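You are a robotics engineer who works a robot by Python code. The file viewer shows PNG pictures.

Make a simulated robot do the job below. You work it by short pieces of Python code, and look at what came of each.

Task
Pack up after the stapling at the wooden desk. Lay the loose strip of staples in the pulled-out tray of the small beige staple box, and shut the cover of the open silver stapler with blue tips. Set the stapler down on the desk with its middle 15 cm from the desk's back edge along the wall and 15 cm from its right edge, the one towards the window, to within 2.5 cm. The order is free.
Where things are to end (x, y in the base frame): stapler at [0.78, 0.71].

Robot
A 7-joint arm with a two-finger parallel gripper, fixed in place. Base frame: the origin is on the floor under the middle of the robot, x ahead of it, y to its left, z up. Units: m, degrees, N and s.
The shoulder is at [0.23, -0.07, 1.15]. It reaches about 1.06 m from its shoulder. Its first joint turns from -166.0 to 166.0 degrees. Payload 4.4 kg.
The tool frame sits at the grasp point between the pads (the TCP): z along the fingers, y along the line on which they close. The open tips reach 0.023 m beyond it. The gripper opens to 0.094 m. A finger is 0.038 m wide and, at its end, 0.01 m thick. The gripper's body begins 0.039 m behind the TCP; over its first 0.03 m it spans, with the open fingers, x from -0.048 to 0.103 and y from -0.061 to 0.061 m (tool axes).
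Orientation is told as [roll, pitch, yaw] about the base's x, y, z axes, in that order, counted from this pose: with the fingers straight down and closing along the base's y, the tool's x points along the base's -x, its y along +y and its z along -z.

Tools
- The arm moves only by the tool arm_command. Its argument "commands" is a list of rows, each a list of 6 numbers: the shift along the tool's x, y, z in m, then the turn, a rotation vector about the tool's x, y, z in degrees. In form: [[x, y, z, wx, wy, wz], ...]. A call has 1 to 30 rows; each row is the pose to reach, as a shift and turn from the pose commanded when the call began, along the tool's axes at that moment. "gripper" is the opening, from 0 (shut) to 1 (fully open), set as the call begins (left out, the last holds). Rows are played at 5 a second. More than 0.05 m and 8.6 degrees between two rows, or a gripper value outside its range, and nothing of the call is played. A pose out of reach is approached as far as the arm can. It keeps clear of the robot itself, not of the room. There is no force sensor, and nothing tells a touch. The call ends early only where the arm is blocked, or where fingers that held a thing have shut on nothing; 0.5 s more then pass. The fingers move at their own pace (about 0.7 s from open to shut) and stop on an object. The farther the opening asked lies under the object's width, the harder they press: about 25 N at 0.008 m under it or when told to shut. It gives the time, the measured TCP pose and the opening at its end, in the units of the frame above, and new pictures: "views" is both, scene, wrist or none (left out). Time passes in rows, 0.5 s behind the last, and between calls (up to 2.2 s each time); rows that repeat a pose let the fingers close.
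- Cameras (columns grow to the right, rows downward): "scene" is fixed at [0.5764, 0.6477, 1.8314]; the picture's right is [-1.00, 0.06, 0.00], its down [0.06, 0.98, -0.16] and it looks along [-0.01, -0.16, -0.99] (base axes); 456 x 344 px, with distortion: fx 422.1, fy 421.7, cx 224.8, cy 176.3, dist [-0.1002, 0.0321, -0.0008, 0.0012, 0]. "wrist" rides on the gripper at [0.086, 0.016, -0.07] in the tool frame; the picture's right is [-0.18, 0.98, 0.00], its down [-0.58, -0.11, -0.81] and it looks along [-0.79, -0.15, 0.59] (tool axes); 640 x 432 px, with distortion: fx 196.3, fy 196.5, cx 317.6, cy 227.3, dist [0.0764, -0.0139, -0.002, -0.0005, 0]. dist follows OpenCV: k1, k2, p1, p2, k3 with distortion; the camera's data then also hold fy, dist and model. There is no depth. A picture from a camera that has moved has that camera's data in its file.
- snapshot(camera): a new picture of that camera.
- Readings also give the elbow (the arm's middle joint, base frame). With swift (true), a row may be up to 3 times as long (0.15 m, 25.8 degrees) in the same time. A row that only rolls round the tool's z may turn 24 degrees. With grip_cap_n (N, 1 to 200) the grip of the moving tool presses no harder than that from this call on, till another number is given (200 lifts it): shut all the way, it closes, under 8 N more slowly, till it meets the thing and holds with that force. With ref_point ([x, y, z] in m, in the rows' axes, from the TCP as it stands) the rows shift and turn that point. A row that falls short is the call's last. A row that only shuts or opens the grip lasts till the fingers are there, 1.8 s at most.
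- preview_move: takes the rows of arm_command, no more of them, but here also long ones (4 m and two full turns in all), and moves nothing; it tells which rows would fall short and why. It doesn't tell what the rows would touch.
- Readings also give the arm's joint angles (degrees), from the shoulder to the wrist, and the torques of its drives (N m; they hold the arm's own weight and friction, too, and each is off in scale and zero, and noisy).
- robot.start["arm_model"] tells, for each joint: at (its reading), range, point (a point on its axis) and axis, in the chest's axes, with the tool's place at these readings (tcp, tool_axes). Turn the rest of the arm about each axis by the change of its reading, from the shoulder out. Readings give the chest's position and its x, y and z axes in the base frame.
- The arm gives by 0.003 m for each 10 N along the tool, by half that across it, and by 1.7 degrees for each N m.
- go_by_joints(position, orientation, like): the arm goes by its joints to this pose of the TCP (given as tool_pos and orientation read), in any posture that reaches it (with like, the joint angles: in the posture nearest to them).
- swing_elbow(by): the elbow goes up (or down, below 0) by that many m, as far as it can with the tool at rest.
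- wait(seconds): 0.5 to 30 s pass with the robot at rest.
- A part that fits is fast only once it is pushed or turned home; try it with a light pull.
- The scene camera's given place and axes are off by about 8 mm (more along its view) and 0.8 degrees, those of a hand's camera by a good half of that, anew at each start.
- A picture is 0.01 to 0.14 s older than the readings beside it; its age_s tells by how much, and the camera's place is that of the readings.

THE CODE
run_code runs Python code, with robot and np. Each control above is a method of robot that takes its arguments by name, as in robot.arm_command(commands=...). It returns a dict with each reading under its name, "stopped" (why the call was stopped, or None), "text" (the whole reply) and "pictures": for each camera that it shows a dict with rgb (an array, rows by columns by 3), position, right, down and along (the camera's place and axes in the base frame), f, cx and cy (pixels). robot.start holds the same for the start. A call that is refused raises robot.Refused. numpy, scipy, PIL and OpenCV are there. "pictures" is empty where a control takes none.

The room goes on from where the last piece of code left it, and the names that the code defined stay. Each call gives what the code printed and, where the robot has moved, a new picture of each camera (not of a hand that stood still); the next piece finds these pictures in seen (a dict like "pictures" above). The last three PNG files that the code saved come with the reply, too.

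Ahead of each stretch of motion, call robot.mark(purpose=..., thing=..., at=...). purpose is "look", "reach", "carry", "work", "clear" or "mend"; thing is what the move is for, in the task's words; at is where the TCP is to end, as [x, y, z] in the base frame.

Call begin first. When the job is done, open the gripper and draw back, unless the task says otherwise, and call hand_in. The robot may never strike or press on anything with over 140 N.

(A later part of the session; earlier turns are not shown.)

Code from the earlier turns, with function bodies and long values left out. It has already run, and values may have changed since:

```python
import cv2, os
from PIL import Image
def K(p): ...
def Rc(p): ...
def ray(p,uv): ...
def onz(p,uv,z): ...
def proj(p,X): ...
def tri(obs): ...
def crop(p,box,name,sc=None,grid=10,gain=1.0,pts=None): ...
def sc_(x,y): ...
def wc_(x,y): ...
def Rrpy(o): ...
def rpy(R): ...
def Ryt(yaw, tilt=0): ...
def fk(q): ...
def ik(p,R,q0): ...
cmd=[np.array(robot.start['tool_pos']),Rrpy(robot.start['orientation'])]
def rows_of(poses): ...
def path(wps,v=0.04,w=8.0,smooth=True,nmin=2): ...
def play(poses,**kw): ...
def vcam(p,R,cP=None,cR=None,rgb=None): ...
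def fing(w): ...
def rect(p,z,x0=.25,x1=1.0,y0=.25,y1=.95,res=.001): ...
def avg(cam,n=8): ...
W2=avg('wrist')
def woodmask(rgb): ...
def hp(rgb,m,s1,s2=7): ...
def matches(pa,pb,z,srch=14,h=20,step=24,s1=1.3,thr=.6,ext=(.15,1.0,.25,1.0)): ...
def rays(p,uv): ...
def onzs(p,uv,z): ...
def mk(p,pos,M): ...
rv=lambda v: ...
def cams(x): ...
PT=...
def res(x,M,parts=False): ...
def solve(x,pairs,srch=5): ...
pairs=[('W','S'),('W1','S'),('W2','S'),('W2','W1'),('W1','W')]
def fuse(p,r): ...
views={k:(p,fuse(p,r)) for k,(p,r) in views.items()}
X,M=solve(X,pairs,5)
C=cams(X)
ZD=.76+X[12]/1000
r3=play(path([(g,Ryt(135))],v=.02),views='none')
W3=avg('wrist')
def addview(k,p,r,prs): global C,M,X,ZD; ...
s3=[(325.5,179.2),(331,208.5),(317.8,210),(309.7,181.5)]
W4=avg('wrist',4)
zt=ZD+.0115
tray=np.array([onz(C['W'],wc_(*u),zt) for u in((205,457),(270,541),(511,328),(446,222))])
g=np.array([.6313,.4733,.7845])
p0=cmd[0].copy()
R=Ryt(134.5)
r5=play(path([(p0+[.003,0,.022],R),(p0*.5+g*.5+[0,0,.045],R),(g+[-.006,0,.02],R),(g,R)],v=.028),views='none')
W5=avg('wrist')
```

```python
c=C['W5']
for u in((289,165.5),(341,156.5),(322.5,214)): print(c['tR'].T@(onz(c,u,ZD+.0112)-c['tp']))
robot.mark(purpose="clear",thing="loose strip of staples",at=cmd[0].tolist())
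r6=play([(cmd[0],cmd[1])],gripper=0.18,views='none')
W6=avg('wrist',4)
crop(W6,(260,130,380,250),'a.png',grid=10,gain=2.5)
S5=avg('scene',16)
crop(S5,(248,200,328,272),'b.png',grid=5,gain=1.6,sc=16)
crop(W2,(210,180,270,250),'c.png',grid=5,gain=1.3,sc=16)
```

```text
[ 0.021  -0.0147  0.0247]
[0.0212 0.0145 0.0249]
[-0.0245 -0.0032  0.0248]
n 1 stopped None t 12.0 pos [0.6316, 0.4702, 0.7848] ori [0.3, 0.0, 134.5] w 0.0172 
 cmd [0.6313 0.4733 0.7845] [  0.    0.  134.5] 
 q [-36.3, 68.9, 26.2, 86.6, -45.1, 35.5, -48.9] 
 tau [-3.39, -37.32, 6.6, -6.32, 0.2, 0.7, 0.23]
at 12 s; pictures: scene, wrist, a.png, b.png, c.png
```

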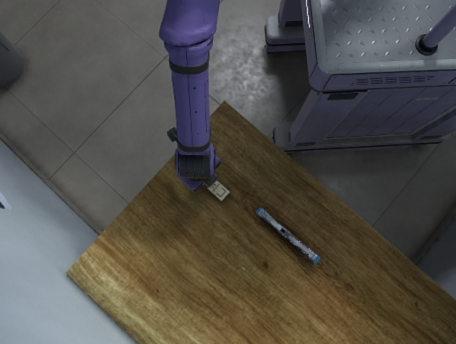

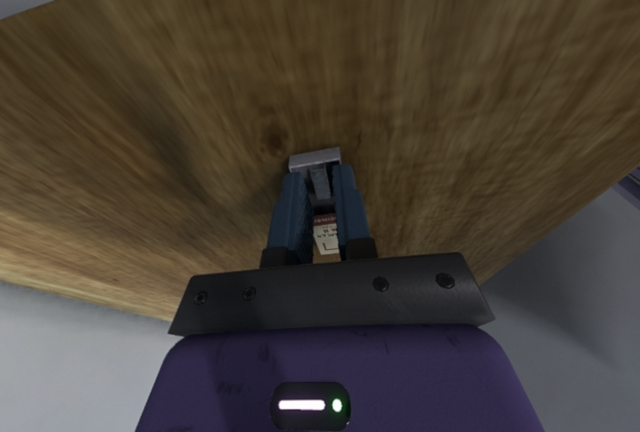

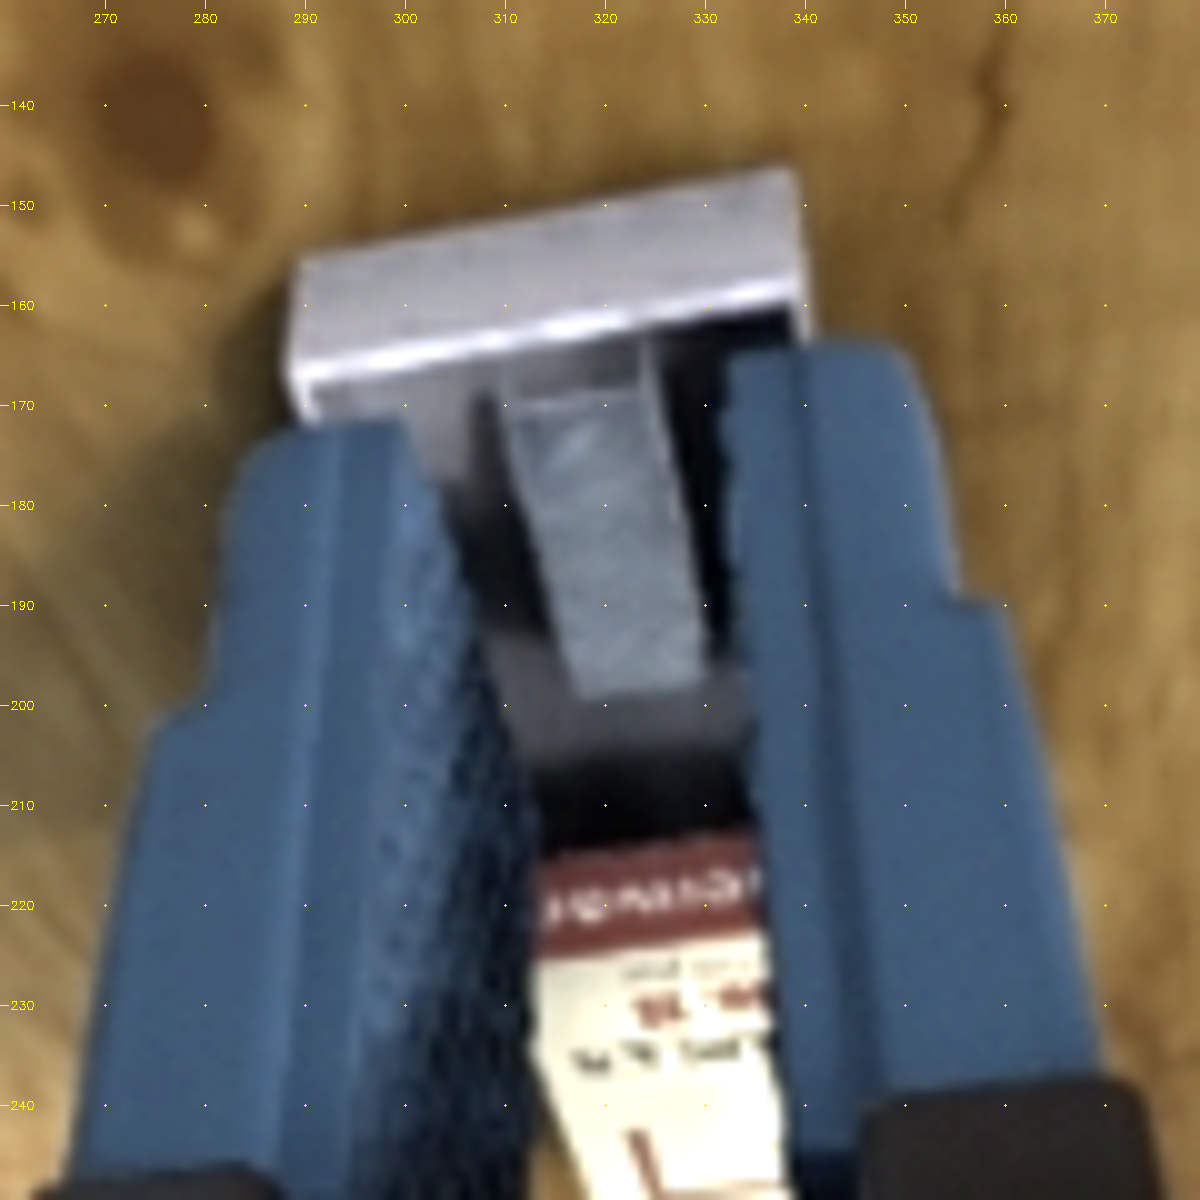

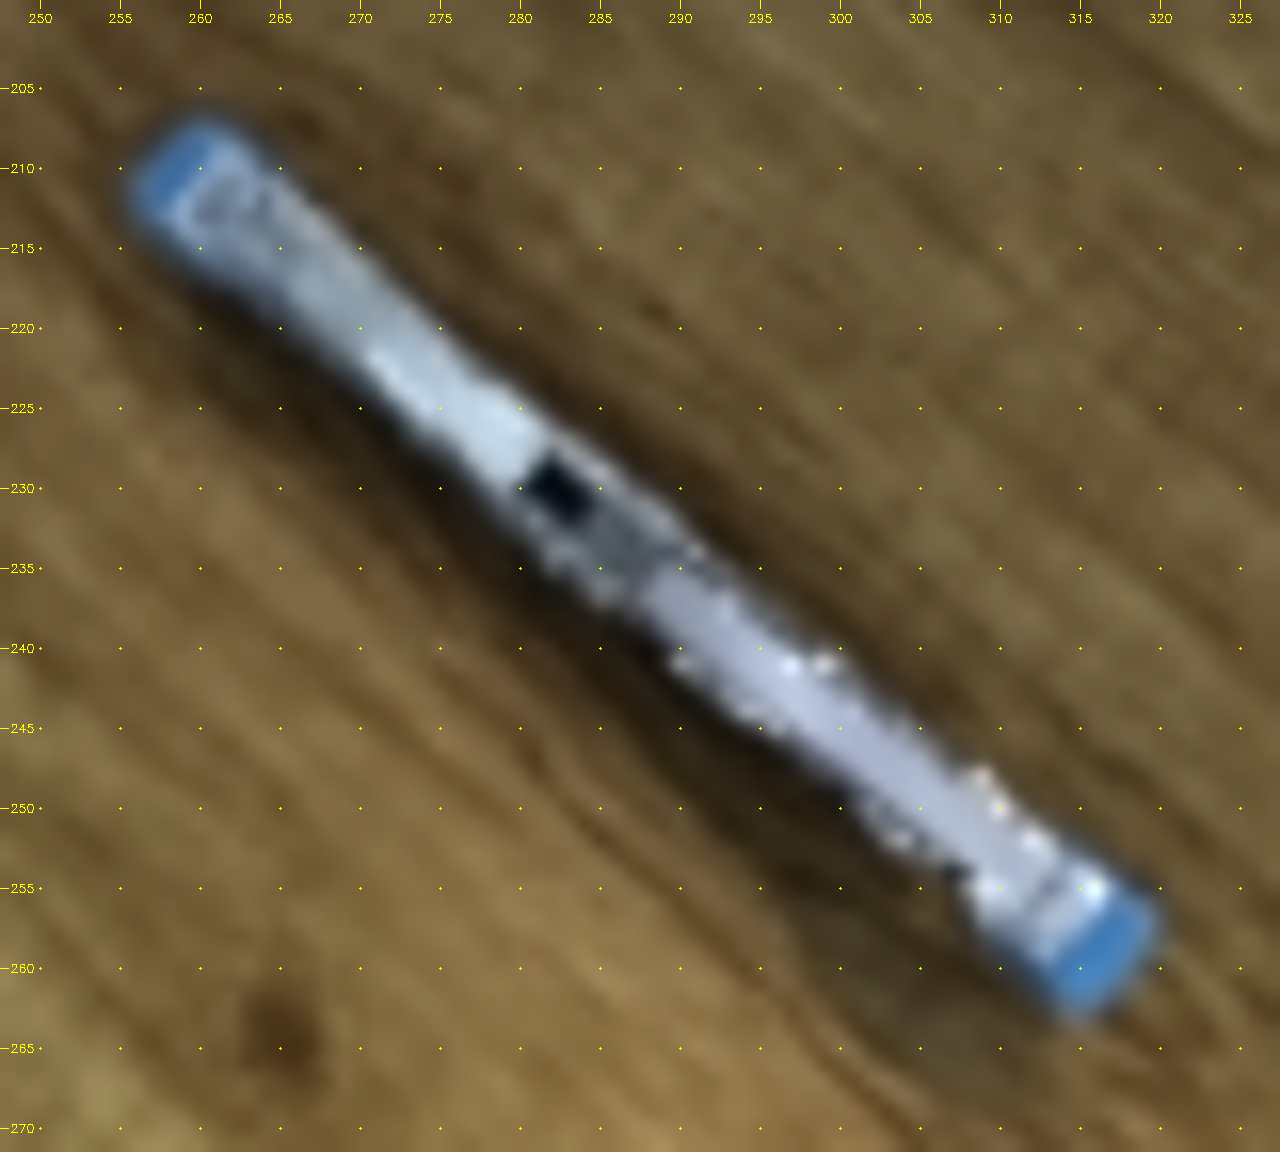

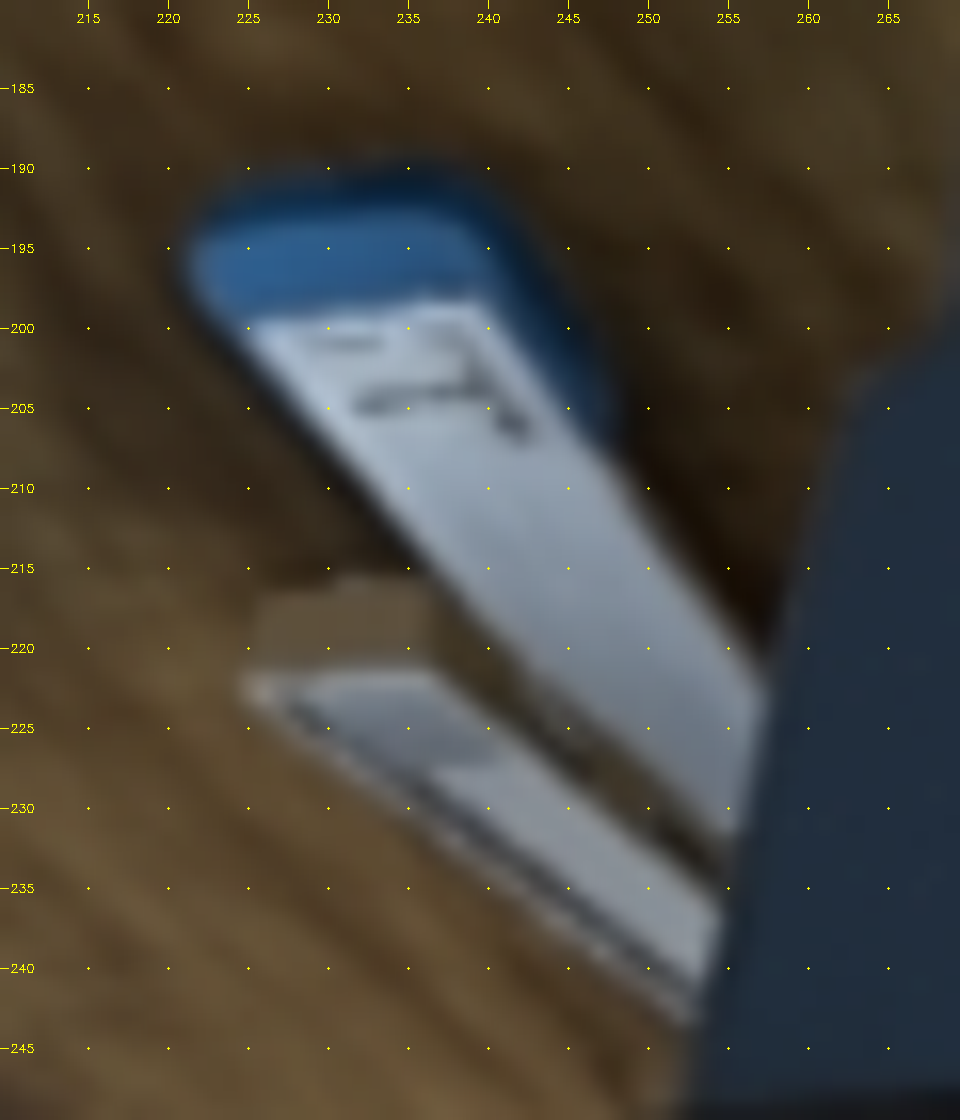

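```python
Af,e=tri([(C['S'],(257.4,209.1)),(C['W1'],(380.3,192.7)),(C['W2'],(229.5,193.2))]);print('front tip',Af,e)
Ab,e=tri([(C['S'],(259.6,211.1)),(C['W1'],(384,193.8)),(C['W2'],(232,199))]);print('metal front',Ab,e)
print('mag front top',tri([(C['W1'],(392.5,205.5)),(C['W2'],(230.3,221.5))]))
print('black',tri([(C['S'],(282.7,230.2)),(C['W1'],(429.5,203.7))]))
Ct,e=tri([(C['S'],(318.2,260.2)),(C['W1'],(506,218))]);print('cover tip',Ct,e)
print('blade',tri([(C['S'],(313,255.5)),(C['W1'],(497,223.5))]))
u_=(Af-Ct)*[1,1,0];u_/=np.linalg.norm(u_);print(np.degrees(np.arctan2(u_[1],u_[0])))
n_=np.cross([0,0,1],u_);O=np.array([Af[0],Af[1],ZD]);ez=np.array([0,0,1.])
def side(p,off,name,s0=-.23,s1=.02,h0=-.01,h1=.08,res=.0002,gain=1.3):
    ss=np.arange(s0,s1,res);hs=np.arange(h1,h0,-res);A,B=np.meshgrid(ss,hs)
    P=O+A.reshape(-1,1)*u_+B.reshape(-1,1)*ez+off*n_
    uv=proj(p,P).reshape(*A.shape,2).astype('f')
    im=np.clip(cv2.remap(p['rgb'],uv[...,0],uv[...,1],cv2.INTER_CUBIC)*gain,0,255).astype(np.uint8)
    for s in np.arange(np.ceil(s0*100),s1*100):
        x=int((s/100-s0)/res);cv2.putText(im,str(int(s)),(x-10,12),0,.4,(255,255,0),1)
        for h in np.arange(np.ceil(h0*100),h1*100):
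            y=int((h1-h/100)/res);cv2.circle(im,(x,y),1,(255,255,0),-1);cv2.putText(im,str(int(h)),(2,y+4),0,.4,(255,255,0),1)
    if name: Image.fromarray(im).save(name)
    return im
Image.fromarray(np.vstack([side(C['W1'],o,None) for o in(-.008,0,.008)])).save('side1.png')
```

```text
front tip [0.492  0.5693 0.7536] [0.0009, 0.0005, 0.0005]
metal front [0.4876 0.5746 0.7545] [0.0001, 0.0001, 0.0003]
mag front top (array([0.4819, 0.5824, 0.7758]), [0.0002, 0.0002])
black (array([0.4356, 0.6261, 0.7647]), [0.0013, 0.0013])
cover tip [0.3542 0.7044 0.7817] [0.0009, 0.0009]
blade (array([0.3689, 0.6918, 0.7932]), [0.0004, 0.0004])
-44.4281155134211
at 12 s; pictures: side1.png
```

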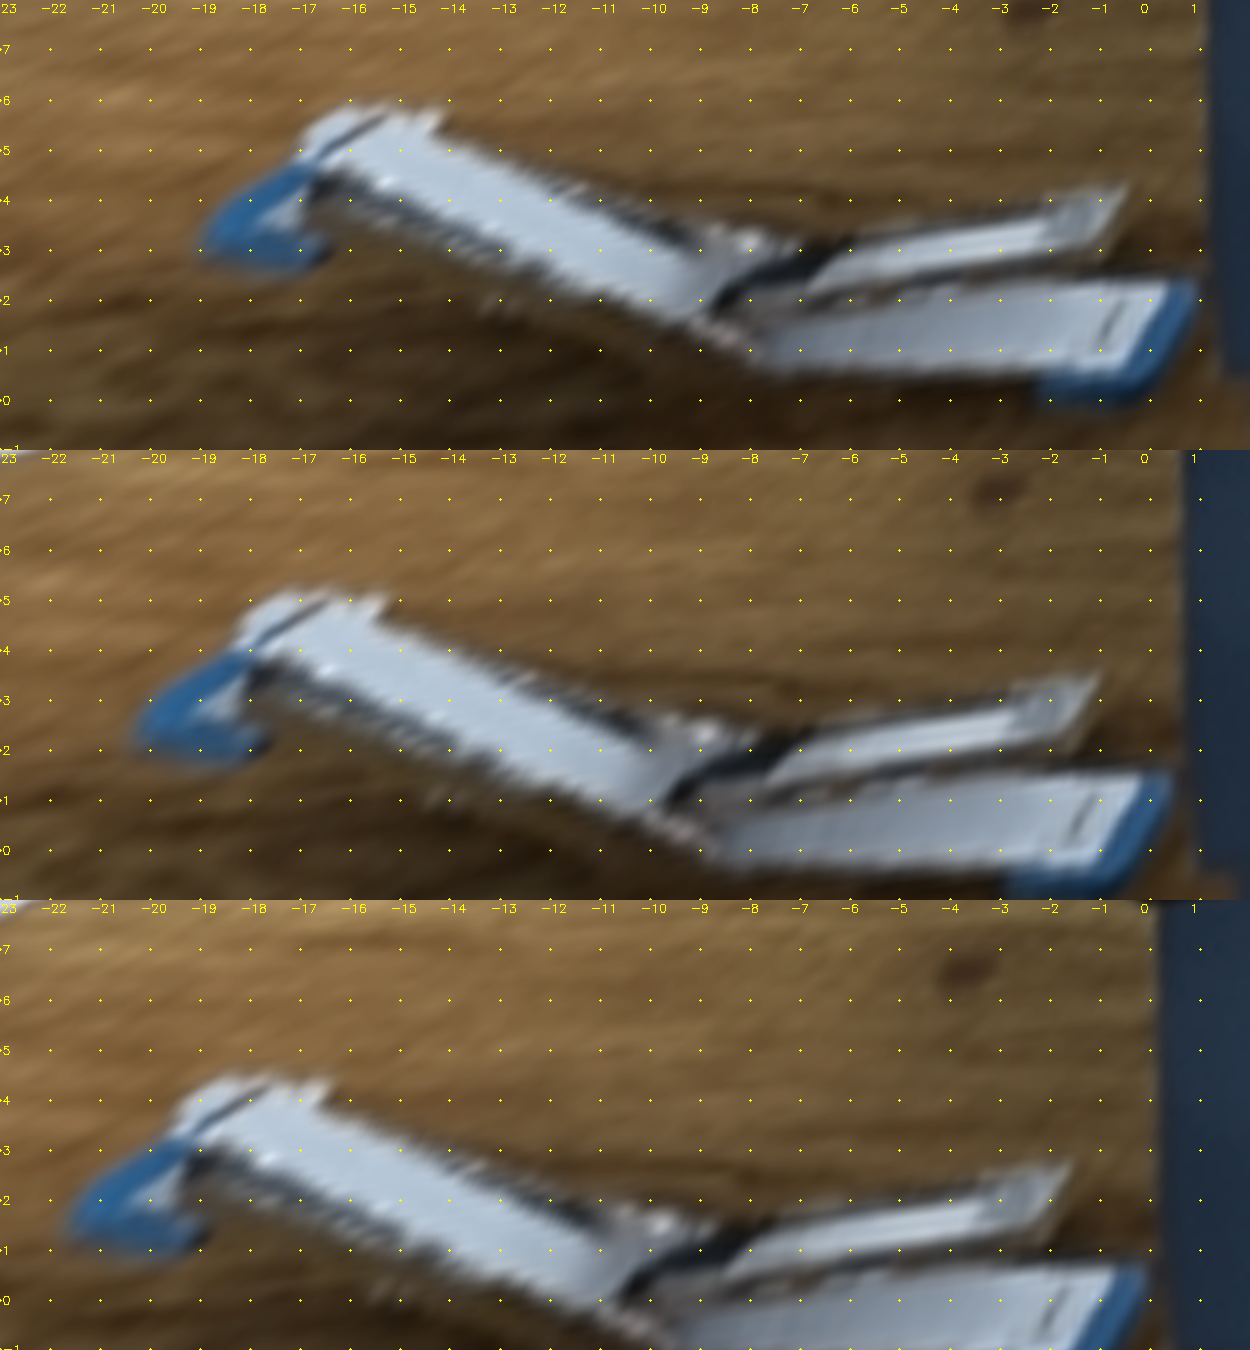

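```python
YAW=np.degrees(np.arctan2(u_[1],u_[0]))+180
OFF=np.array([.0007,-.0008,.0008])  # measured minus commanded
def sh(s,h,n=0): return O+s*u_+h*ez+n*n_-OFF
def gp(s,h,t,ref=(0,0,.014),n=0):
    R=Ryt(YAW,t);return (sh(s,h,n)-R@np.array(ref),R)
for t0 in (40,45):
    ps=[(cmd[0]+[0,0,.04],cmd[1]),gp(-.181,.075,t0),gp(-.181,.031,t0)]
    for a in (150,130,110,90,75): ps.append(gp(-.092+.09*np.cos(np.radians(a)),.014+.09*np.sin(np.radians(a)),t0-(169-a)))
    ps.append(gp(-.02,.07,-30));ps.append(gp(-.008,.04,0));ps.append(gp(-.055,.018,40))
    print(robot.preview_move(commands=rows_of(ps))['text'])
    q=np.array(r6['joint angles'])
    for p,R in ps: q,e=ik(p,R,q);print(q,e)
```

```text
every row is in reach
[-35.3  65.6  27.8  87.9 -43.8  37.8 -49.8] 0.0
[-82.4  89.2  19.3  28.8 -47.7  94.8 -37.8] 0.0
[-84.6  98.2  19.   14.8 -48.   97.2 -42. ] 0.0
[-73.   79.7  25.7  51.6 -45.1  71.7 -31.6] 0.0
[-61.2  72.3  33.3  68.8 -43.2  51.7 -32.6] 0.0
[-47.1  71.7  43.5  80.2 -41.5  35.3 -39.4] 0.0
[-31.7  80.   57.   86.7 -40.6  26.2 -51.7] 0.0
[-21.6  92.1  68.   88.3 -39.7  25.8 -64.2] 0.0
[-29.7  77.5  51.   88.9 -44.5  28.3 -49.7] 0.0
[-47.1  71.4  34.2  82.9 -52.2  42.5 -32.7] 0.0
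[-69.9  82.   21.6  57.4 -55.5  79.3 -27.7] 0.0
would fall short: row 3 (row 3: the arm is stretched; short by 0.025 m and 0.0 degrees; another posture of the arm reaches the last pose)
[-35.3  65.6  27.8  87.9 -43.8  37.8 -49.8] 0.0
[-85.5  96.3  18.3  14.  -50.6 103.3 -43.6] 0.01
[-87.2 100.2   5.   10.9 -37.5  99.4 -44.5] 7.3
[-83.7 101.2  36.7   2.  -56.8 101.  -49.1] 29.09
[-78.5  99.5  80.9   2.  -85.9  99.9 -54.3] 68.57
[ -72.4   99.4  113.7    2.  -100.9   99.5  -64. ] 103.06
[ -65.5  101.6  135.3    2.  -101.3   99.8  -77.9] 126.84
[-60.6 105.1 146.3   2.  -95.1 100.9 -89.9] 134.34
[ -60.8  104.3  138.3    2.  -107.5  102.7  -82.1] 135.82
[ -67.5  104.3  119.6    2.  -119.6  104.   -66.3] 115.76
[ -78.7  107.7  100.1    2.  -132.6  108.6  -51.8] 48.61
at 12 s; pictures: scene, wrist
```

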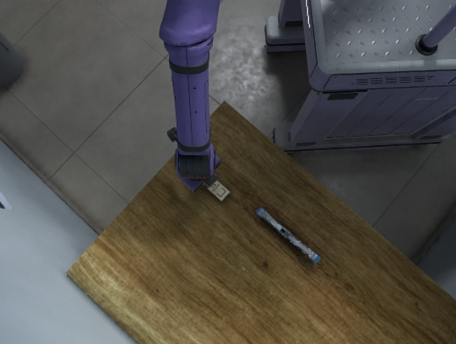

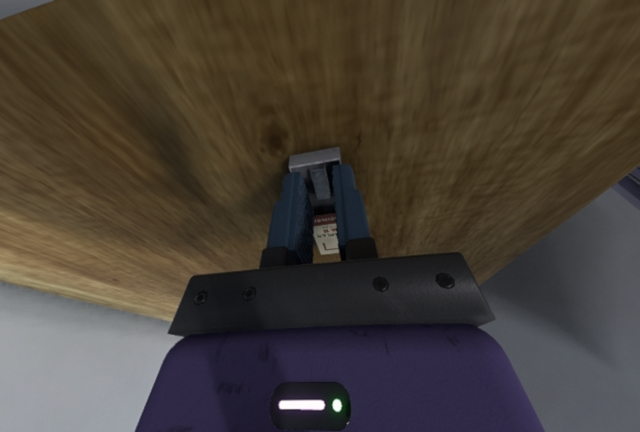

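```python
g=gp(-.181,.066,36)
robot.mark(purpose="reach",thing="cover of the stapler",at=gp(-.181,.031,36)[0].tolist())
ps=path([(cmd[0]+[-.004,.004,.03],cmd[1]),gp(.02,.08,12,n=.01),gp(-.14,.088,31),g],v=.045)
for p,R in ps:
    cs=np.array([p+R@[x,0,.023] for x in(-.019,.019)])-O;print((cs@u_).round(3),cs[:,2].round(3))
r7=play(ps,gripper=0.45,views='none')
W7=avg('wrist')
addview('W7',W7,r7,['S','W1','W2'])
crop(W7,(230,0,410,230),'a.png',grid=10,gain=1.4)
```

```text
[0.145 0.183] [0.032 0.032]
[0.133 0.171] [0.049 0.05 ]
[0.097 0.135] [0.058 0.062]
[0.049 0.087] [0.064 0.069]
[0.003 0.04 ] [0.066 0.074]
[-0.038 -0.001] [0.068 0.079]
[-0.079 -0.044] [0.069 0.083]
[-0.119 -0.085] [0.07  0.087]
[-0.157 -0.125] [0.069 0.089]
[-0.181 -0.149] [0.056 0.077]
[-0.192 -0.161] [0.047 0.069]
Traceback (most recent call last):
  File "code18", line 6, in <module>
    r7=play(ps,gripper=0.45,views='none')
  File "code3", line 39, in play
    r=robot.arm_command(commands=rows_of(poses),**kw)
Refused: row 4 steps farther than a row can; nothing moved
at 12 s; pictures: scene, wrist
```

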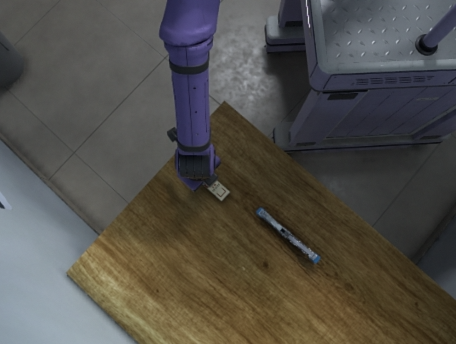

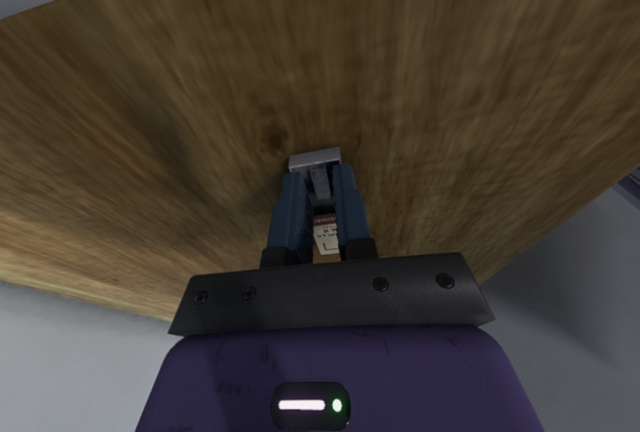

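```python
g=gp(-.181,.068,36)
robot.mark(purpose="reach",thing="cover of the stapler",at=gp(-.181,.031,36)[0].tolist())
ps=path([(cmd[0]+[-.004,.004,.03],cmd[1]),gp(.02,.08,12,n=.01),gp(-.14,.088,31),g],v=.04)
r7=play(ps,gripper=0.45,views='none')
W7=avg('wrist')
addview('W7',W7,r7,['S','W1','W2'])
crop(W7,(230,0,410,230),'a.png',grid=10,gain=1.4)
```

```text
n 12 stopped None t 14.9 pos [0.3549, 0.7027, 0.8285] ori [0.0, 36.1, 135.6] w 0.0419 
 cmd [0.3562 0.7026 0.8274] [  0.   36.  135.6] 
 q [-81.6, 86.1, 17.7, 35.3, -43.8, 88.7, -35.8] 
 tau [-3.43, -43.36, 2.15, -10.35, -0.31, 1.29, 0.26]
 reading [0.3549, 0.7027, 0.8285] [0.0, 36.1, 135.6] camera [0.3557 0.7029 0.827 ] [  0.    36.07 135.57] fk [0.3524 0.7012 0.8292]
{('W', 'S'): 97, ('W1', 'S'): 113, ('W2', 'S'): 79, ('W2', 'W1'): 14, ('W1', 'W'): 14, ('W3', 'S'): 33, ('W3', 'W2'): 32, ('W3', 'W1'): 2, ('W5', 'S'): 75, ('W5', 'W2'): 6, ('W5', 'W1'): 26, ('W5', 'W'): 49, ('W7', 'S'): 78, ('W7', 'W1'): 25, ('W7', 'W2'): 27} [0.04, 0.04, 0.06, 0.09, 0.12, 0.05, 0.16, 0.09, 0.05, 0.14, 0.05, 0.11, 0.05, 0.05, 0.05, 0.55, 0.31, 0.43]
wrist [ 1.29 -2.43  0.78 -0.21 -0.49  0.1 ] [0.35 0.27 0.61 0.06 0.06 0.12] 
scene [  0.05  -0.56 -11.66   0.54  -0.23   0.11] 
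z [-11.04  -0.17  -0.05] [0.81 0.21 0.49] 
 [[-1.28  1.36 -0.31  0.07  0.01  0.  ]
 [-0.81 -0.83 -0.11 -0.08 -0.02  0.06]
 [ 0.95 -0.11 -0.56  0.06  0.03 -0.03]
 [ 0.92 -0.84  0.38  0.    0.    0.07]
 [ 0.48  0.49 -0.21  0.01  0.05 -0.02]
 [-0.37  0.12  1.08  0.01 -0.05 -0.08]]
ZD 0.7489600307270317 tcp [0.3549 0.7029 0.8288] [ -0.057  36.116 135.469] above 0.07988818154858324 tcp-cmd [-0.0013  0.0003  0.0015]
at 15 s; pictures: scene, wrist, a.png
```

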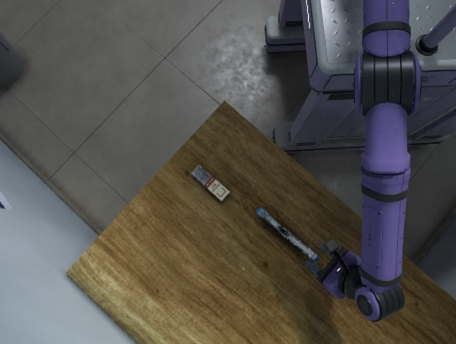

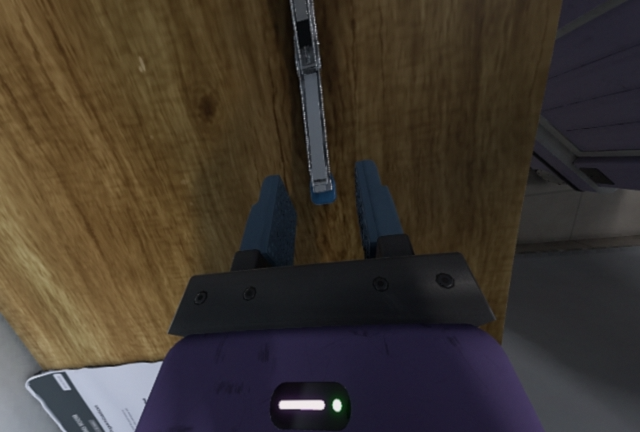

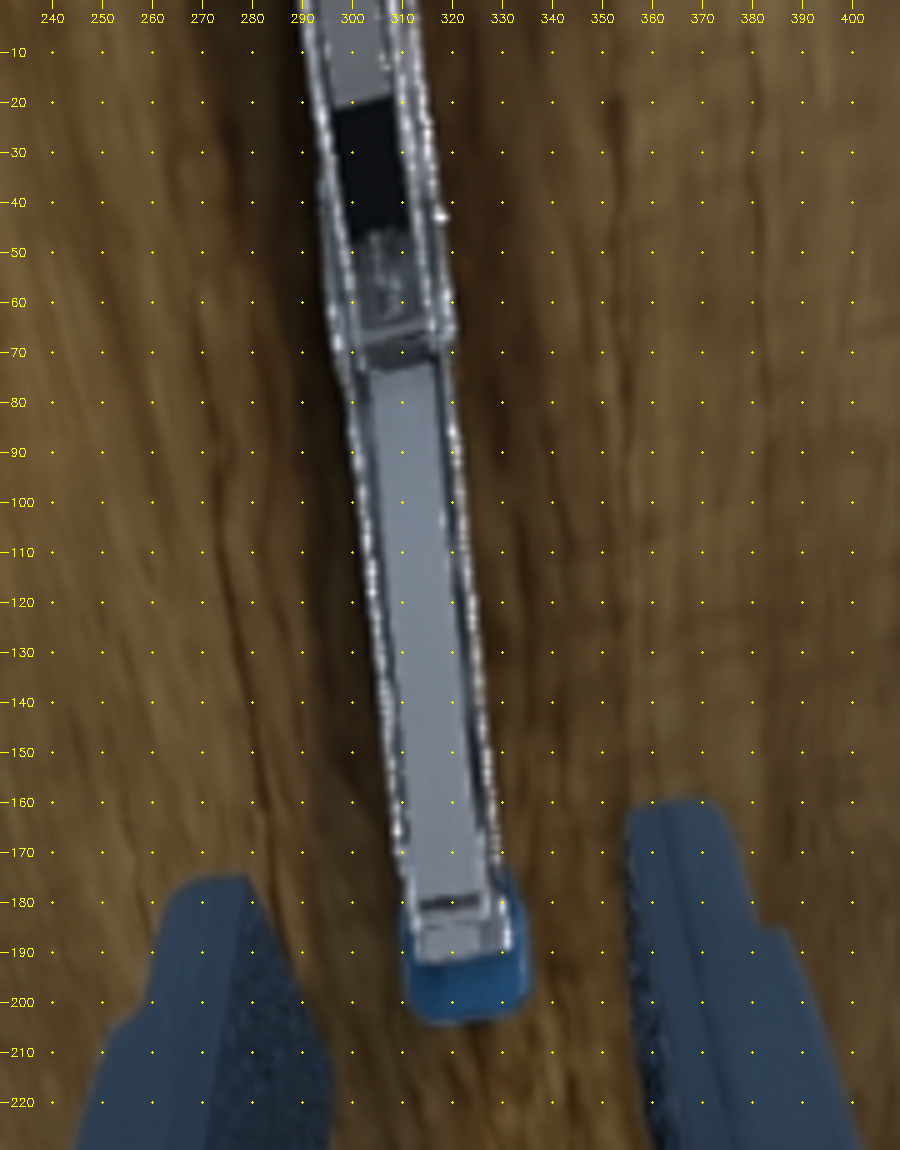

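```python
def loc(P): d=np.array(P)-O; return np.array([d@u_,d@n_,d@ez]).T
def top(p,hf,name=None,s0=-.21,s1=.02,n0=-.025,n1=.025,res=.00018,gain=1.4):
    ss=np.arange(s0,s1,res);ns=np.arange(n1,n0,-res);A,B=np.meshgrid(ss,ns)
    P=O+A.reshape(-1,1)*u_+B.reshape(-1,1)*n_+hf(A.reshape(-1,1))*ez
    uv=proj(p,P).reshape(*A.shape,2).astype('f')
    im=np.clip(cv2.remap(p['rgb'],uv[...,0],uv[...,1],cv2.INTER_CUBIC)*gain,0,255).astype(np.uint8)
    for s in np.arange(np.ceil(s0*100),s1*100):
        x=int((s/100-s0)/res);cv2.putText(im,str(int(s)),(x-10,12),0,.4,(255,255,0),1)
        for h in np.arange(np.ceil(n0*100),n1*100):
            y=int((n1-h/100)/res);cv2.circle(im,(x,y),1,(255,255,0),-1);cv2.putText(im,str(int(h)),(2,y+4),0,.4,(255,255,0),1)
    if name: Image.fromarray(im).save(name)
    return im
hf=lambda s:np.interp(s,[-.2,-.17,-.095,0],[.032,.036,.014,.028])
Image.fromarray(np.vstack([top(C['W7'],hf),top(C['S'],hf)])).save('a.png')
crop(W7,(280,10,340,90),'b.png',grid=10,gain=1.6)
side(C['W1'],-.008,'c.png',s0=-.13,s1=-.05,h0=-.005,h1=.04,res=.00007,gain=2.5)
for u in((310,196),(335.5,192),(323,204)): print(loc(onz(C['W7'],u,ZD+.031)))
for u in((295,60),(320,56),(308,65.5),(310,73)): print(loc(onz(C['W7'],u,ZD+.013)))
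for nm,a,b in(('blade',(319.5,180),(497,223.5)),('black front',(302,20),(427,203.7)),('black rear',(305,46.5),(433,203.5)),('metal end',(322,191.5),(502,222))):
    P,e=tri([(C['W7'],a),(C['W1'],b)]);print(nm,loc(P),e)
```

```text
[-0.1842  0.0123  0.0311]
[-0.1839 -0.0082  0.0311]
[-0.192   0.0029  0.0311]
[-0.0913  0.0097  0.0131]
[-0.0926 -0.0081  0.0131]
[-0.096   0.0011  0.0131]
[-0.1004  0.0004  0.0131]
blade [-0.1723  0.001   0.0449] [0.0004, 0.0004]
black front [-0.0738  0.001   0.0168] [0.0005, 0.0005]
black rear [-0.0855  0.0019  0.0138] [0.0007, 0.0007]
metal end [-0.181   0.0005  0.0417] [0.0007, 0.0007]
at 15 s; pictures: a.png, b.png, c.png
```

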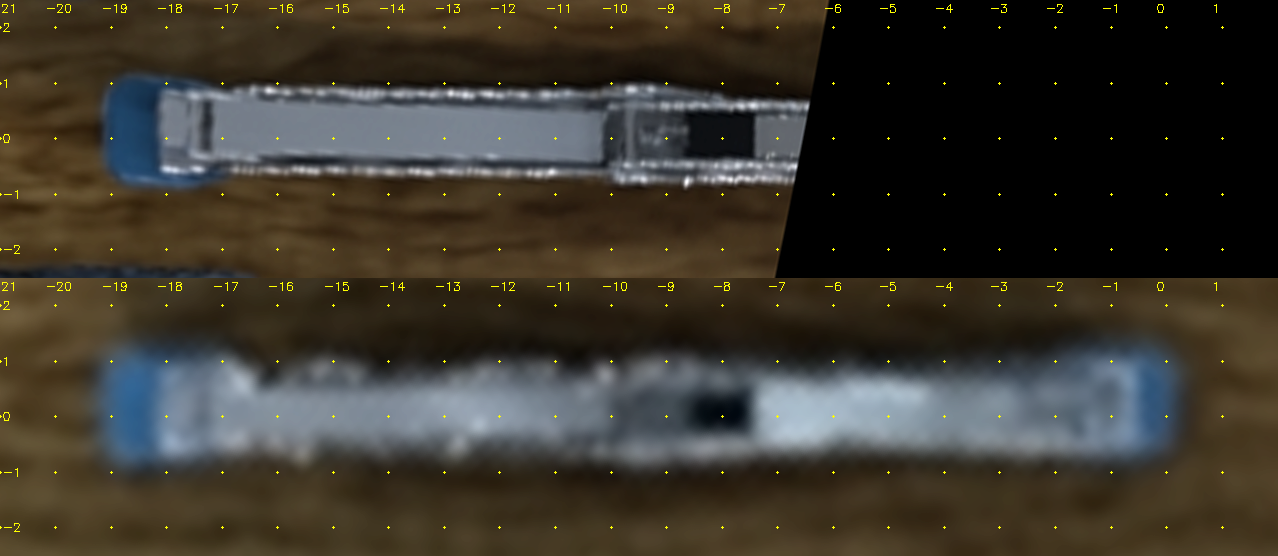

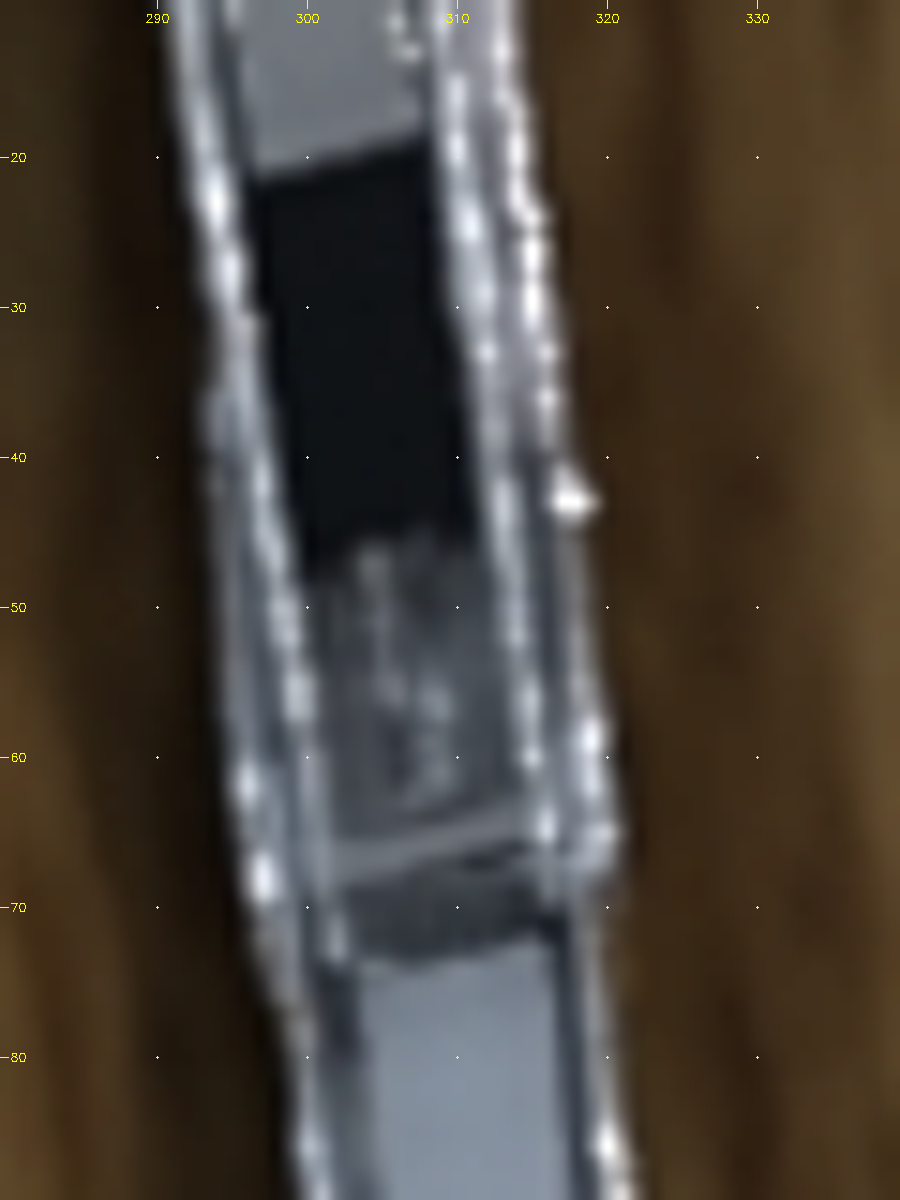

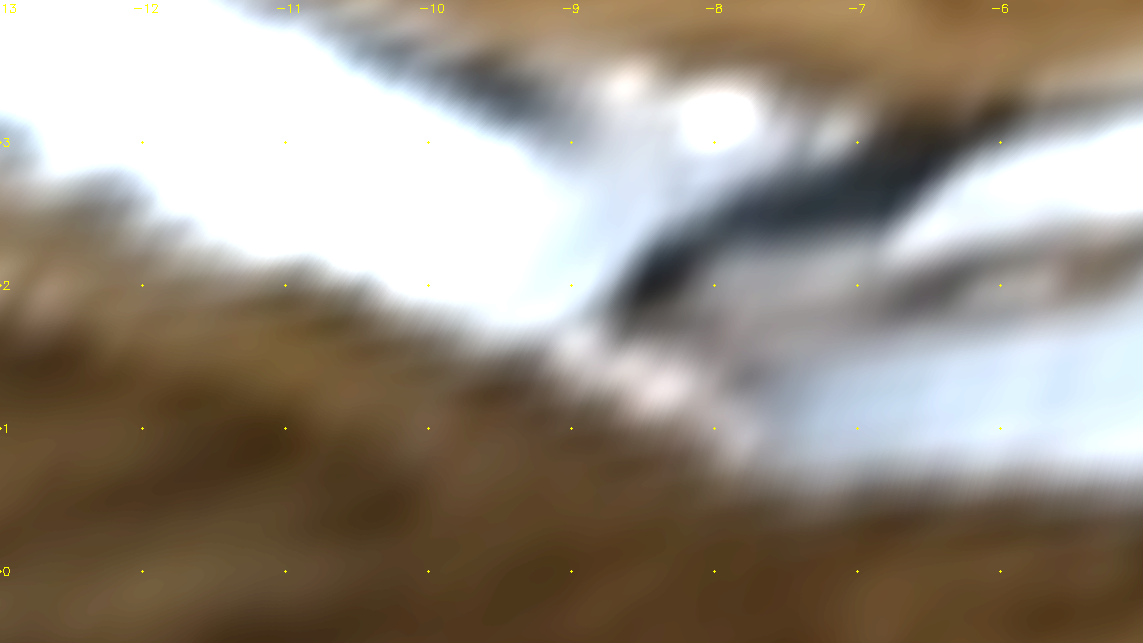

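```python
O=O+.0013*n_;O[2]=ZD;OFF=np.array([-.0005,-.0002,.0012])
g=gp(-.181,.030,36)
robot.mark(purpose="reach",thing="cover of the stapler",at=g[0].tolist())
r8=play(path([g],v=.02),views='none')
W8=avg('wrist',4)
r9=play([(cmd[0],cmd[1])],gripper=0,grip_cap_n=3,views='none')
W9=avg('wrist',4)
def wcam(p,r):
    f=fuse(p,r);Rt=Rrpy(f['orientation']);d=mk(p,f['tool_pos']+Rt@C['T']['position'],Rt@Rc(C['T']));d['tp']=f['tool_pos'];d['tR']=Rt;return d
crop(W8,(250,0,400,260),'a.png',grid=10,gain=1.4);crop(W9,(250,0,400,260),'b.png',grid=10,gain=1.4)
```

```text
n 4 stopped None t 16.0 pos [0.3572, 0.7035, 0.7893] ori [-0.1, 36.1, 135.5] w 0.0419 
 cmd [0.3583 0.7029 0.7891] [  0.   36.  135.6] 
 q [-82.4, 91.5, 17.2, 28.6, -43.9, 88.9, -37.3] 
 tau [-3.38, -43.87, 1.86, -10.3, -0.32, 1.18, 0.22]
n 1 stopped None t 18.6 pos [0.3568, 0.7034, 0.7893] ori [0.1, 36.2, 135.5] w 0.0191 
 cmd [0.3583 0.7029 0.7891] [  0.   36.  135.6] 
 q [-82.5, 91.6, 17.1, 28.3, -43.8, 89.2, -37.5] 
 tau [-2.8, -43.45, 2.24, -10.49, -0.19, 1.24, 0.24]
at 19 s; pictures: scene, wrist, a.png, b.png
```

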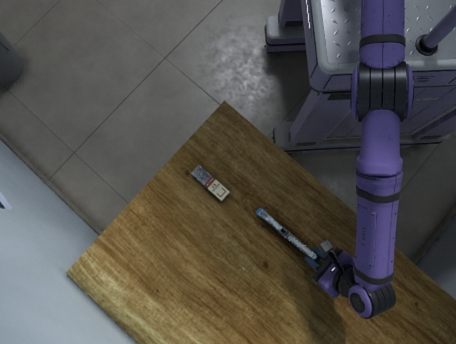

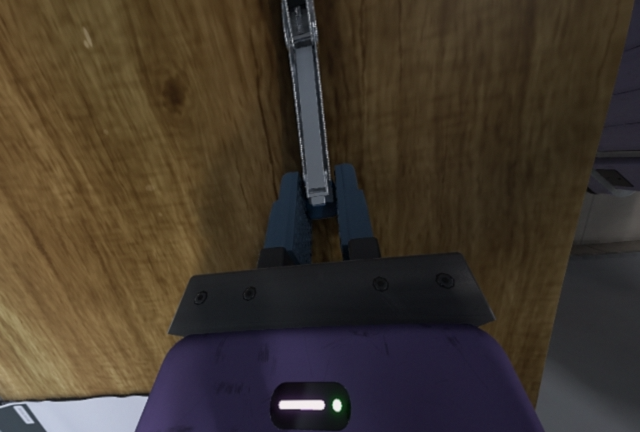

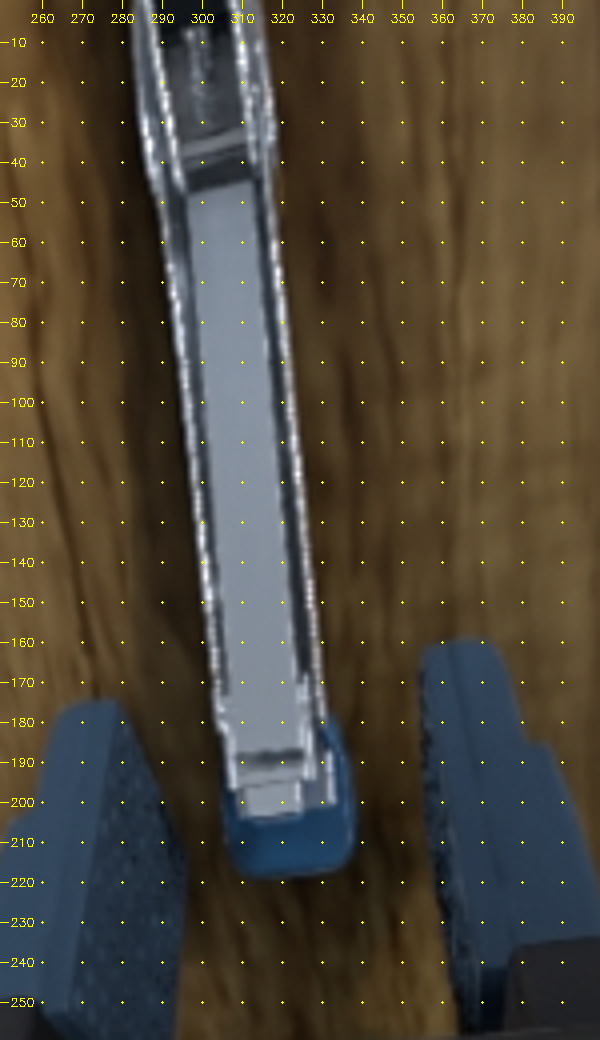

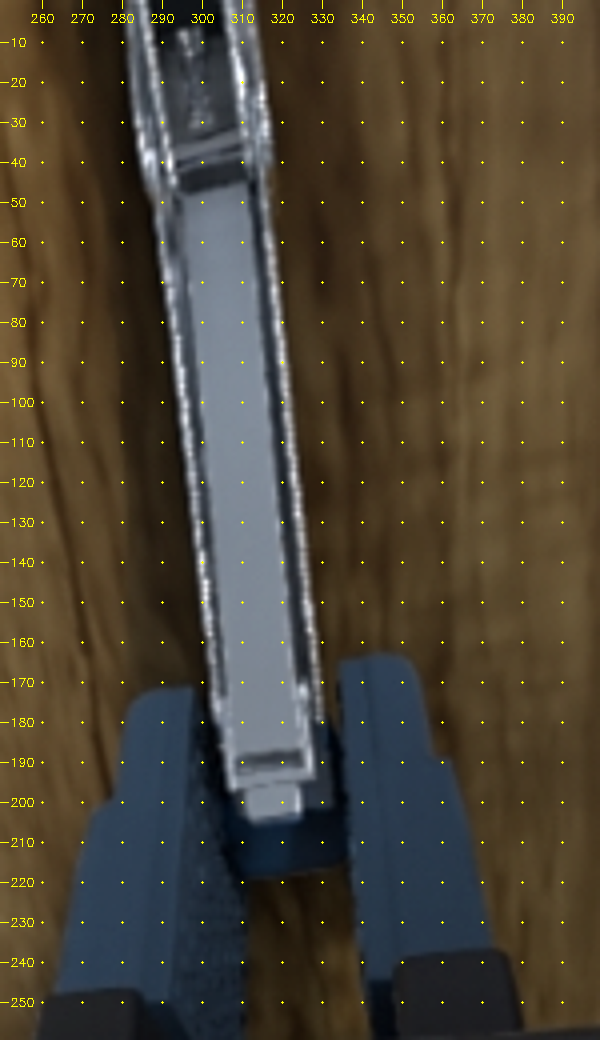

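```python
addview('W8',W8,r8,['S','W7'])
P,e=tri([(C['W7'],(308,65.5)),(C['W8'],(302.5,35))]);print('pin',loc(P),e)
P,e=tri([(C['W1'],(506,218)),(C['W8'],(322,218.3))]);print('tip',loc(P),e)
HS,HH=-.0957,.0115
RG=np.hypot(-.181-HS,.030-HH);A0=np.degrees(np.arctan2(.030-HH,-.181-HS));print(RG,A0)
def arc(a,t,r=None):
    r=r or RG;return gp(HS+r*np.cos(np.radians(a)),HH+r*np.sin(np.radians(a)),t)
d=np.cumsum([2.5,5,7]+[7.7]*8+[6.9,4.5,2.5]);print(d[-1])
ps=[arc(A0-x,36-x) for x in d]
print(robot.preview_move(commands=rows_of(ps))['text'])
robot.mark(purpose="work",thing="cover of the stapler",at=ps[-1][0].tolist())
r10=play(ps,views='none')
W10=avg('wrist',4);S10=avg('scene',4)
crop(W10,(180,0,440,260),'a.png',grid=10,gain=1.6)
crop(S10,(180,150,330,280),'b.png',grid=10,gain=1.6)
```

```text
reading [0.3572, 0.7035, 0.7893] [-0.1, 36.1, 135.5] camera [0.3583 0.7042 0.7896] [ -0.11  36.09 135.43] fk [0.3559 0.7021 0.7912]
{('W', 'S'): 97, ('W1', 'S'): 111, ('W2', 'S'): 78, ('W2', 'W1'): 14, ('W1', 'W'): 13, ('W3', 'S'): 33, ('W3', 'W2'): 32, ('W3', 'W1'): 2, ('W5', 'S'): 75, ('W5', 'W2'): 6, ('W5', 'W1'): 25, ('W5', 'W'): 49, ('W7', 'S'): 78, ('W7', 'W1'): 25, ('W7', 'W2'): 26, ('W8', 'S'): 56, ('W8', 'W7'): 72} [0.04, 0.04, 0.06, 0.08, 0.12, 0.05, 0.16, 0.08, 0.04, 0.11, 0.05, 0.11, 0.04, 0.05, 0.05, 0.05, 0.06, 0.58, 0.32, 0.38]
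wrist [ 1.3  -2.4   0.78 -0.21 -0.48  0.11] [0.35 0.25 0.6  0.05 0.06 0.11] 
scene [ -0.19  -0.1  -11.66   0.51  -0.25   0.11] 
z [-11.25  -0.16  -0.02] [0.75 0.21 0.48] 
 [[-1.26  1.3  -0.36  0.06  0.    0.01]
 [-0.83 -0.83 -0.24 -0.07 -0.03  0.06]
 [ 0.94 -0.07 -0.73  0.06  0.03 -0.02]
 [ 0.92 -0.82  0.22  0.    0.01  0.08]
 [ 0.53  0.49 -0.38  0.01  0.06 -0.01]
 [-0.38  0.26  0.89  0.   -0.05 -0.08]
 [-0.02 -0.19  0.82  0.01 -0.03 -0.04]]
ZD 0.7487473255214867 tcp [0.3577 0.7036 0.7903] [ -0.1384  36.1156 135.4064] above 0.041540847560395555 tcp-cmd [-0.0005  0.0007  0.0012]
pin [-0.0959 -0.0002  0.0124] [0.0002, 0.0002]
tip [-0.1924  0.0001  0.0323] [0.0018, 0.0018]
0.08728310260296664 167.76311557068038
90.00000000000001
every row is in reach
n 14 stopped None t 21.9 pos [0.4461, 0.6163, 0.8562] ori [0.1, -53.8, 135.5] w 0.0192 
 cmd [0.4464 0.6166 0.8528] [  0.  -54.  135.6] 
 q [-23.3, 90.1, 65.5, 88.0, -34.1, 24.0, -67.6] 
 tau [-2.48, -32.55, 13.19, -1.12, 0.46, 0.34, 0.22]
at 22 s; pictures: scene, wrist, a.png, b.png
```

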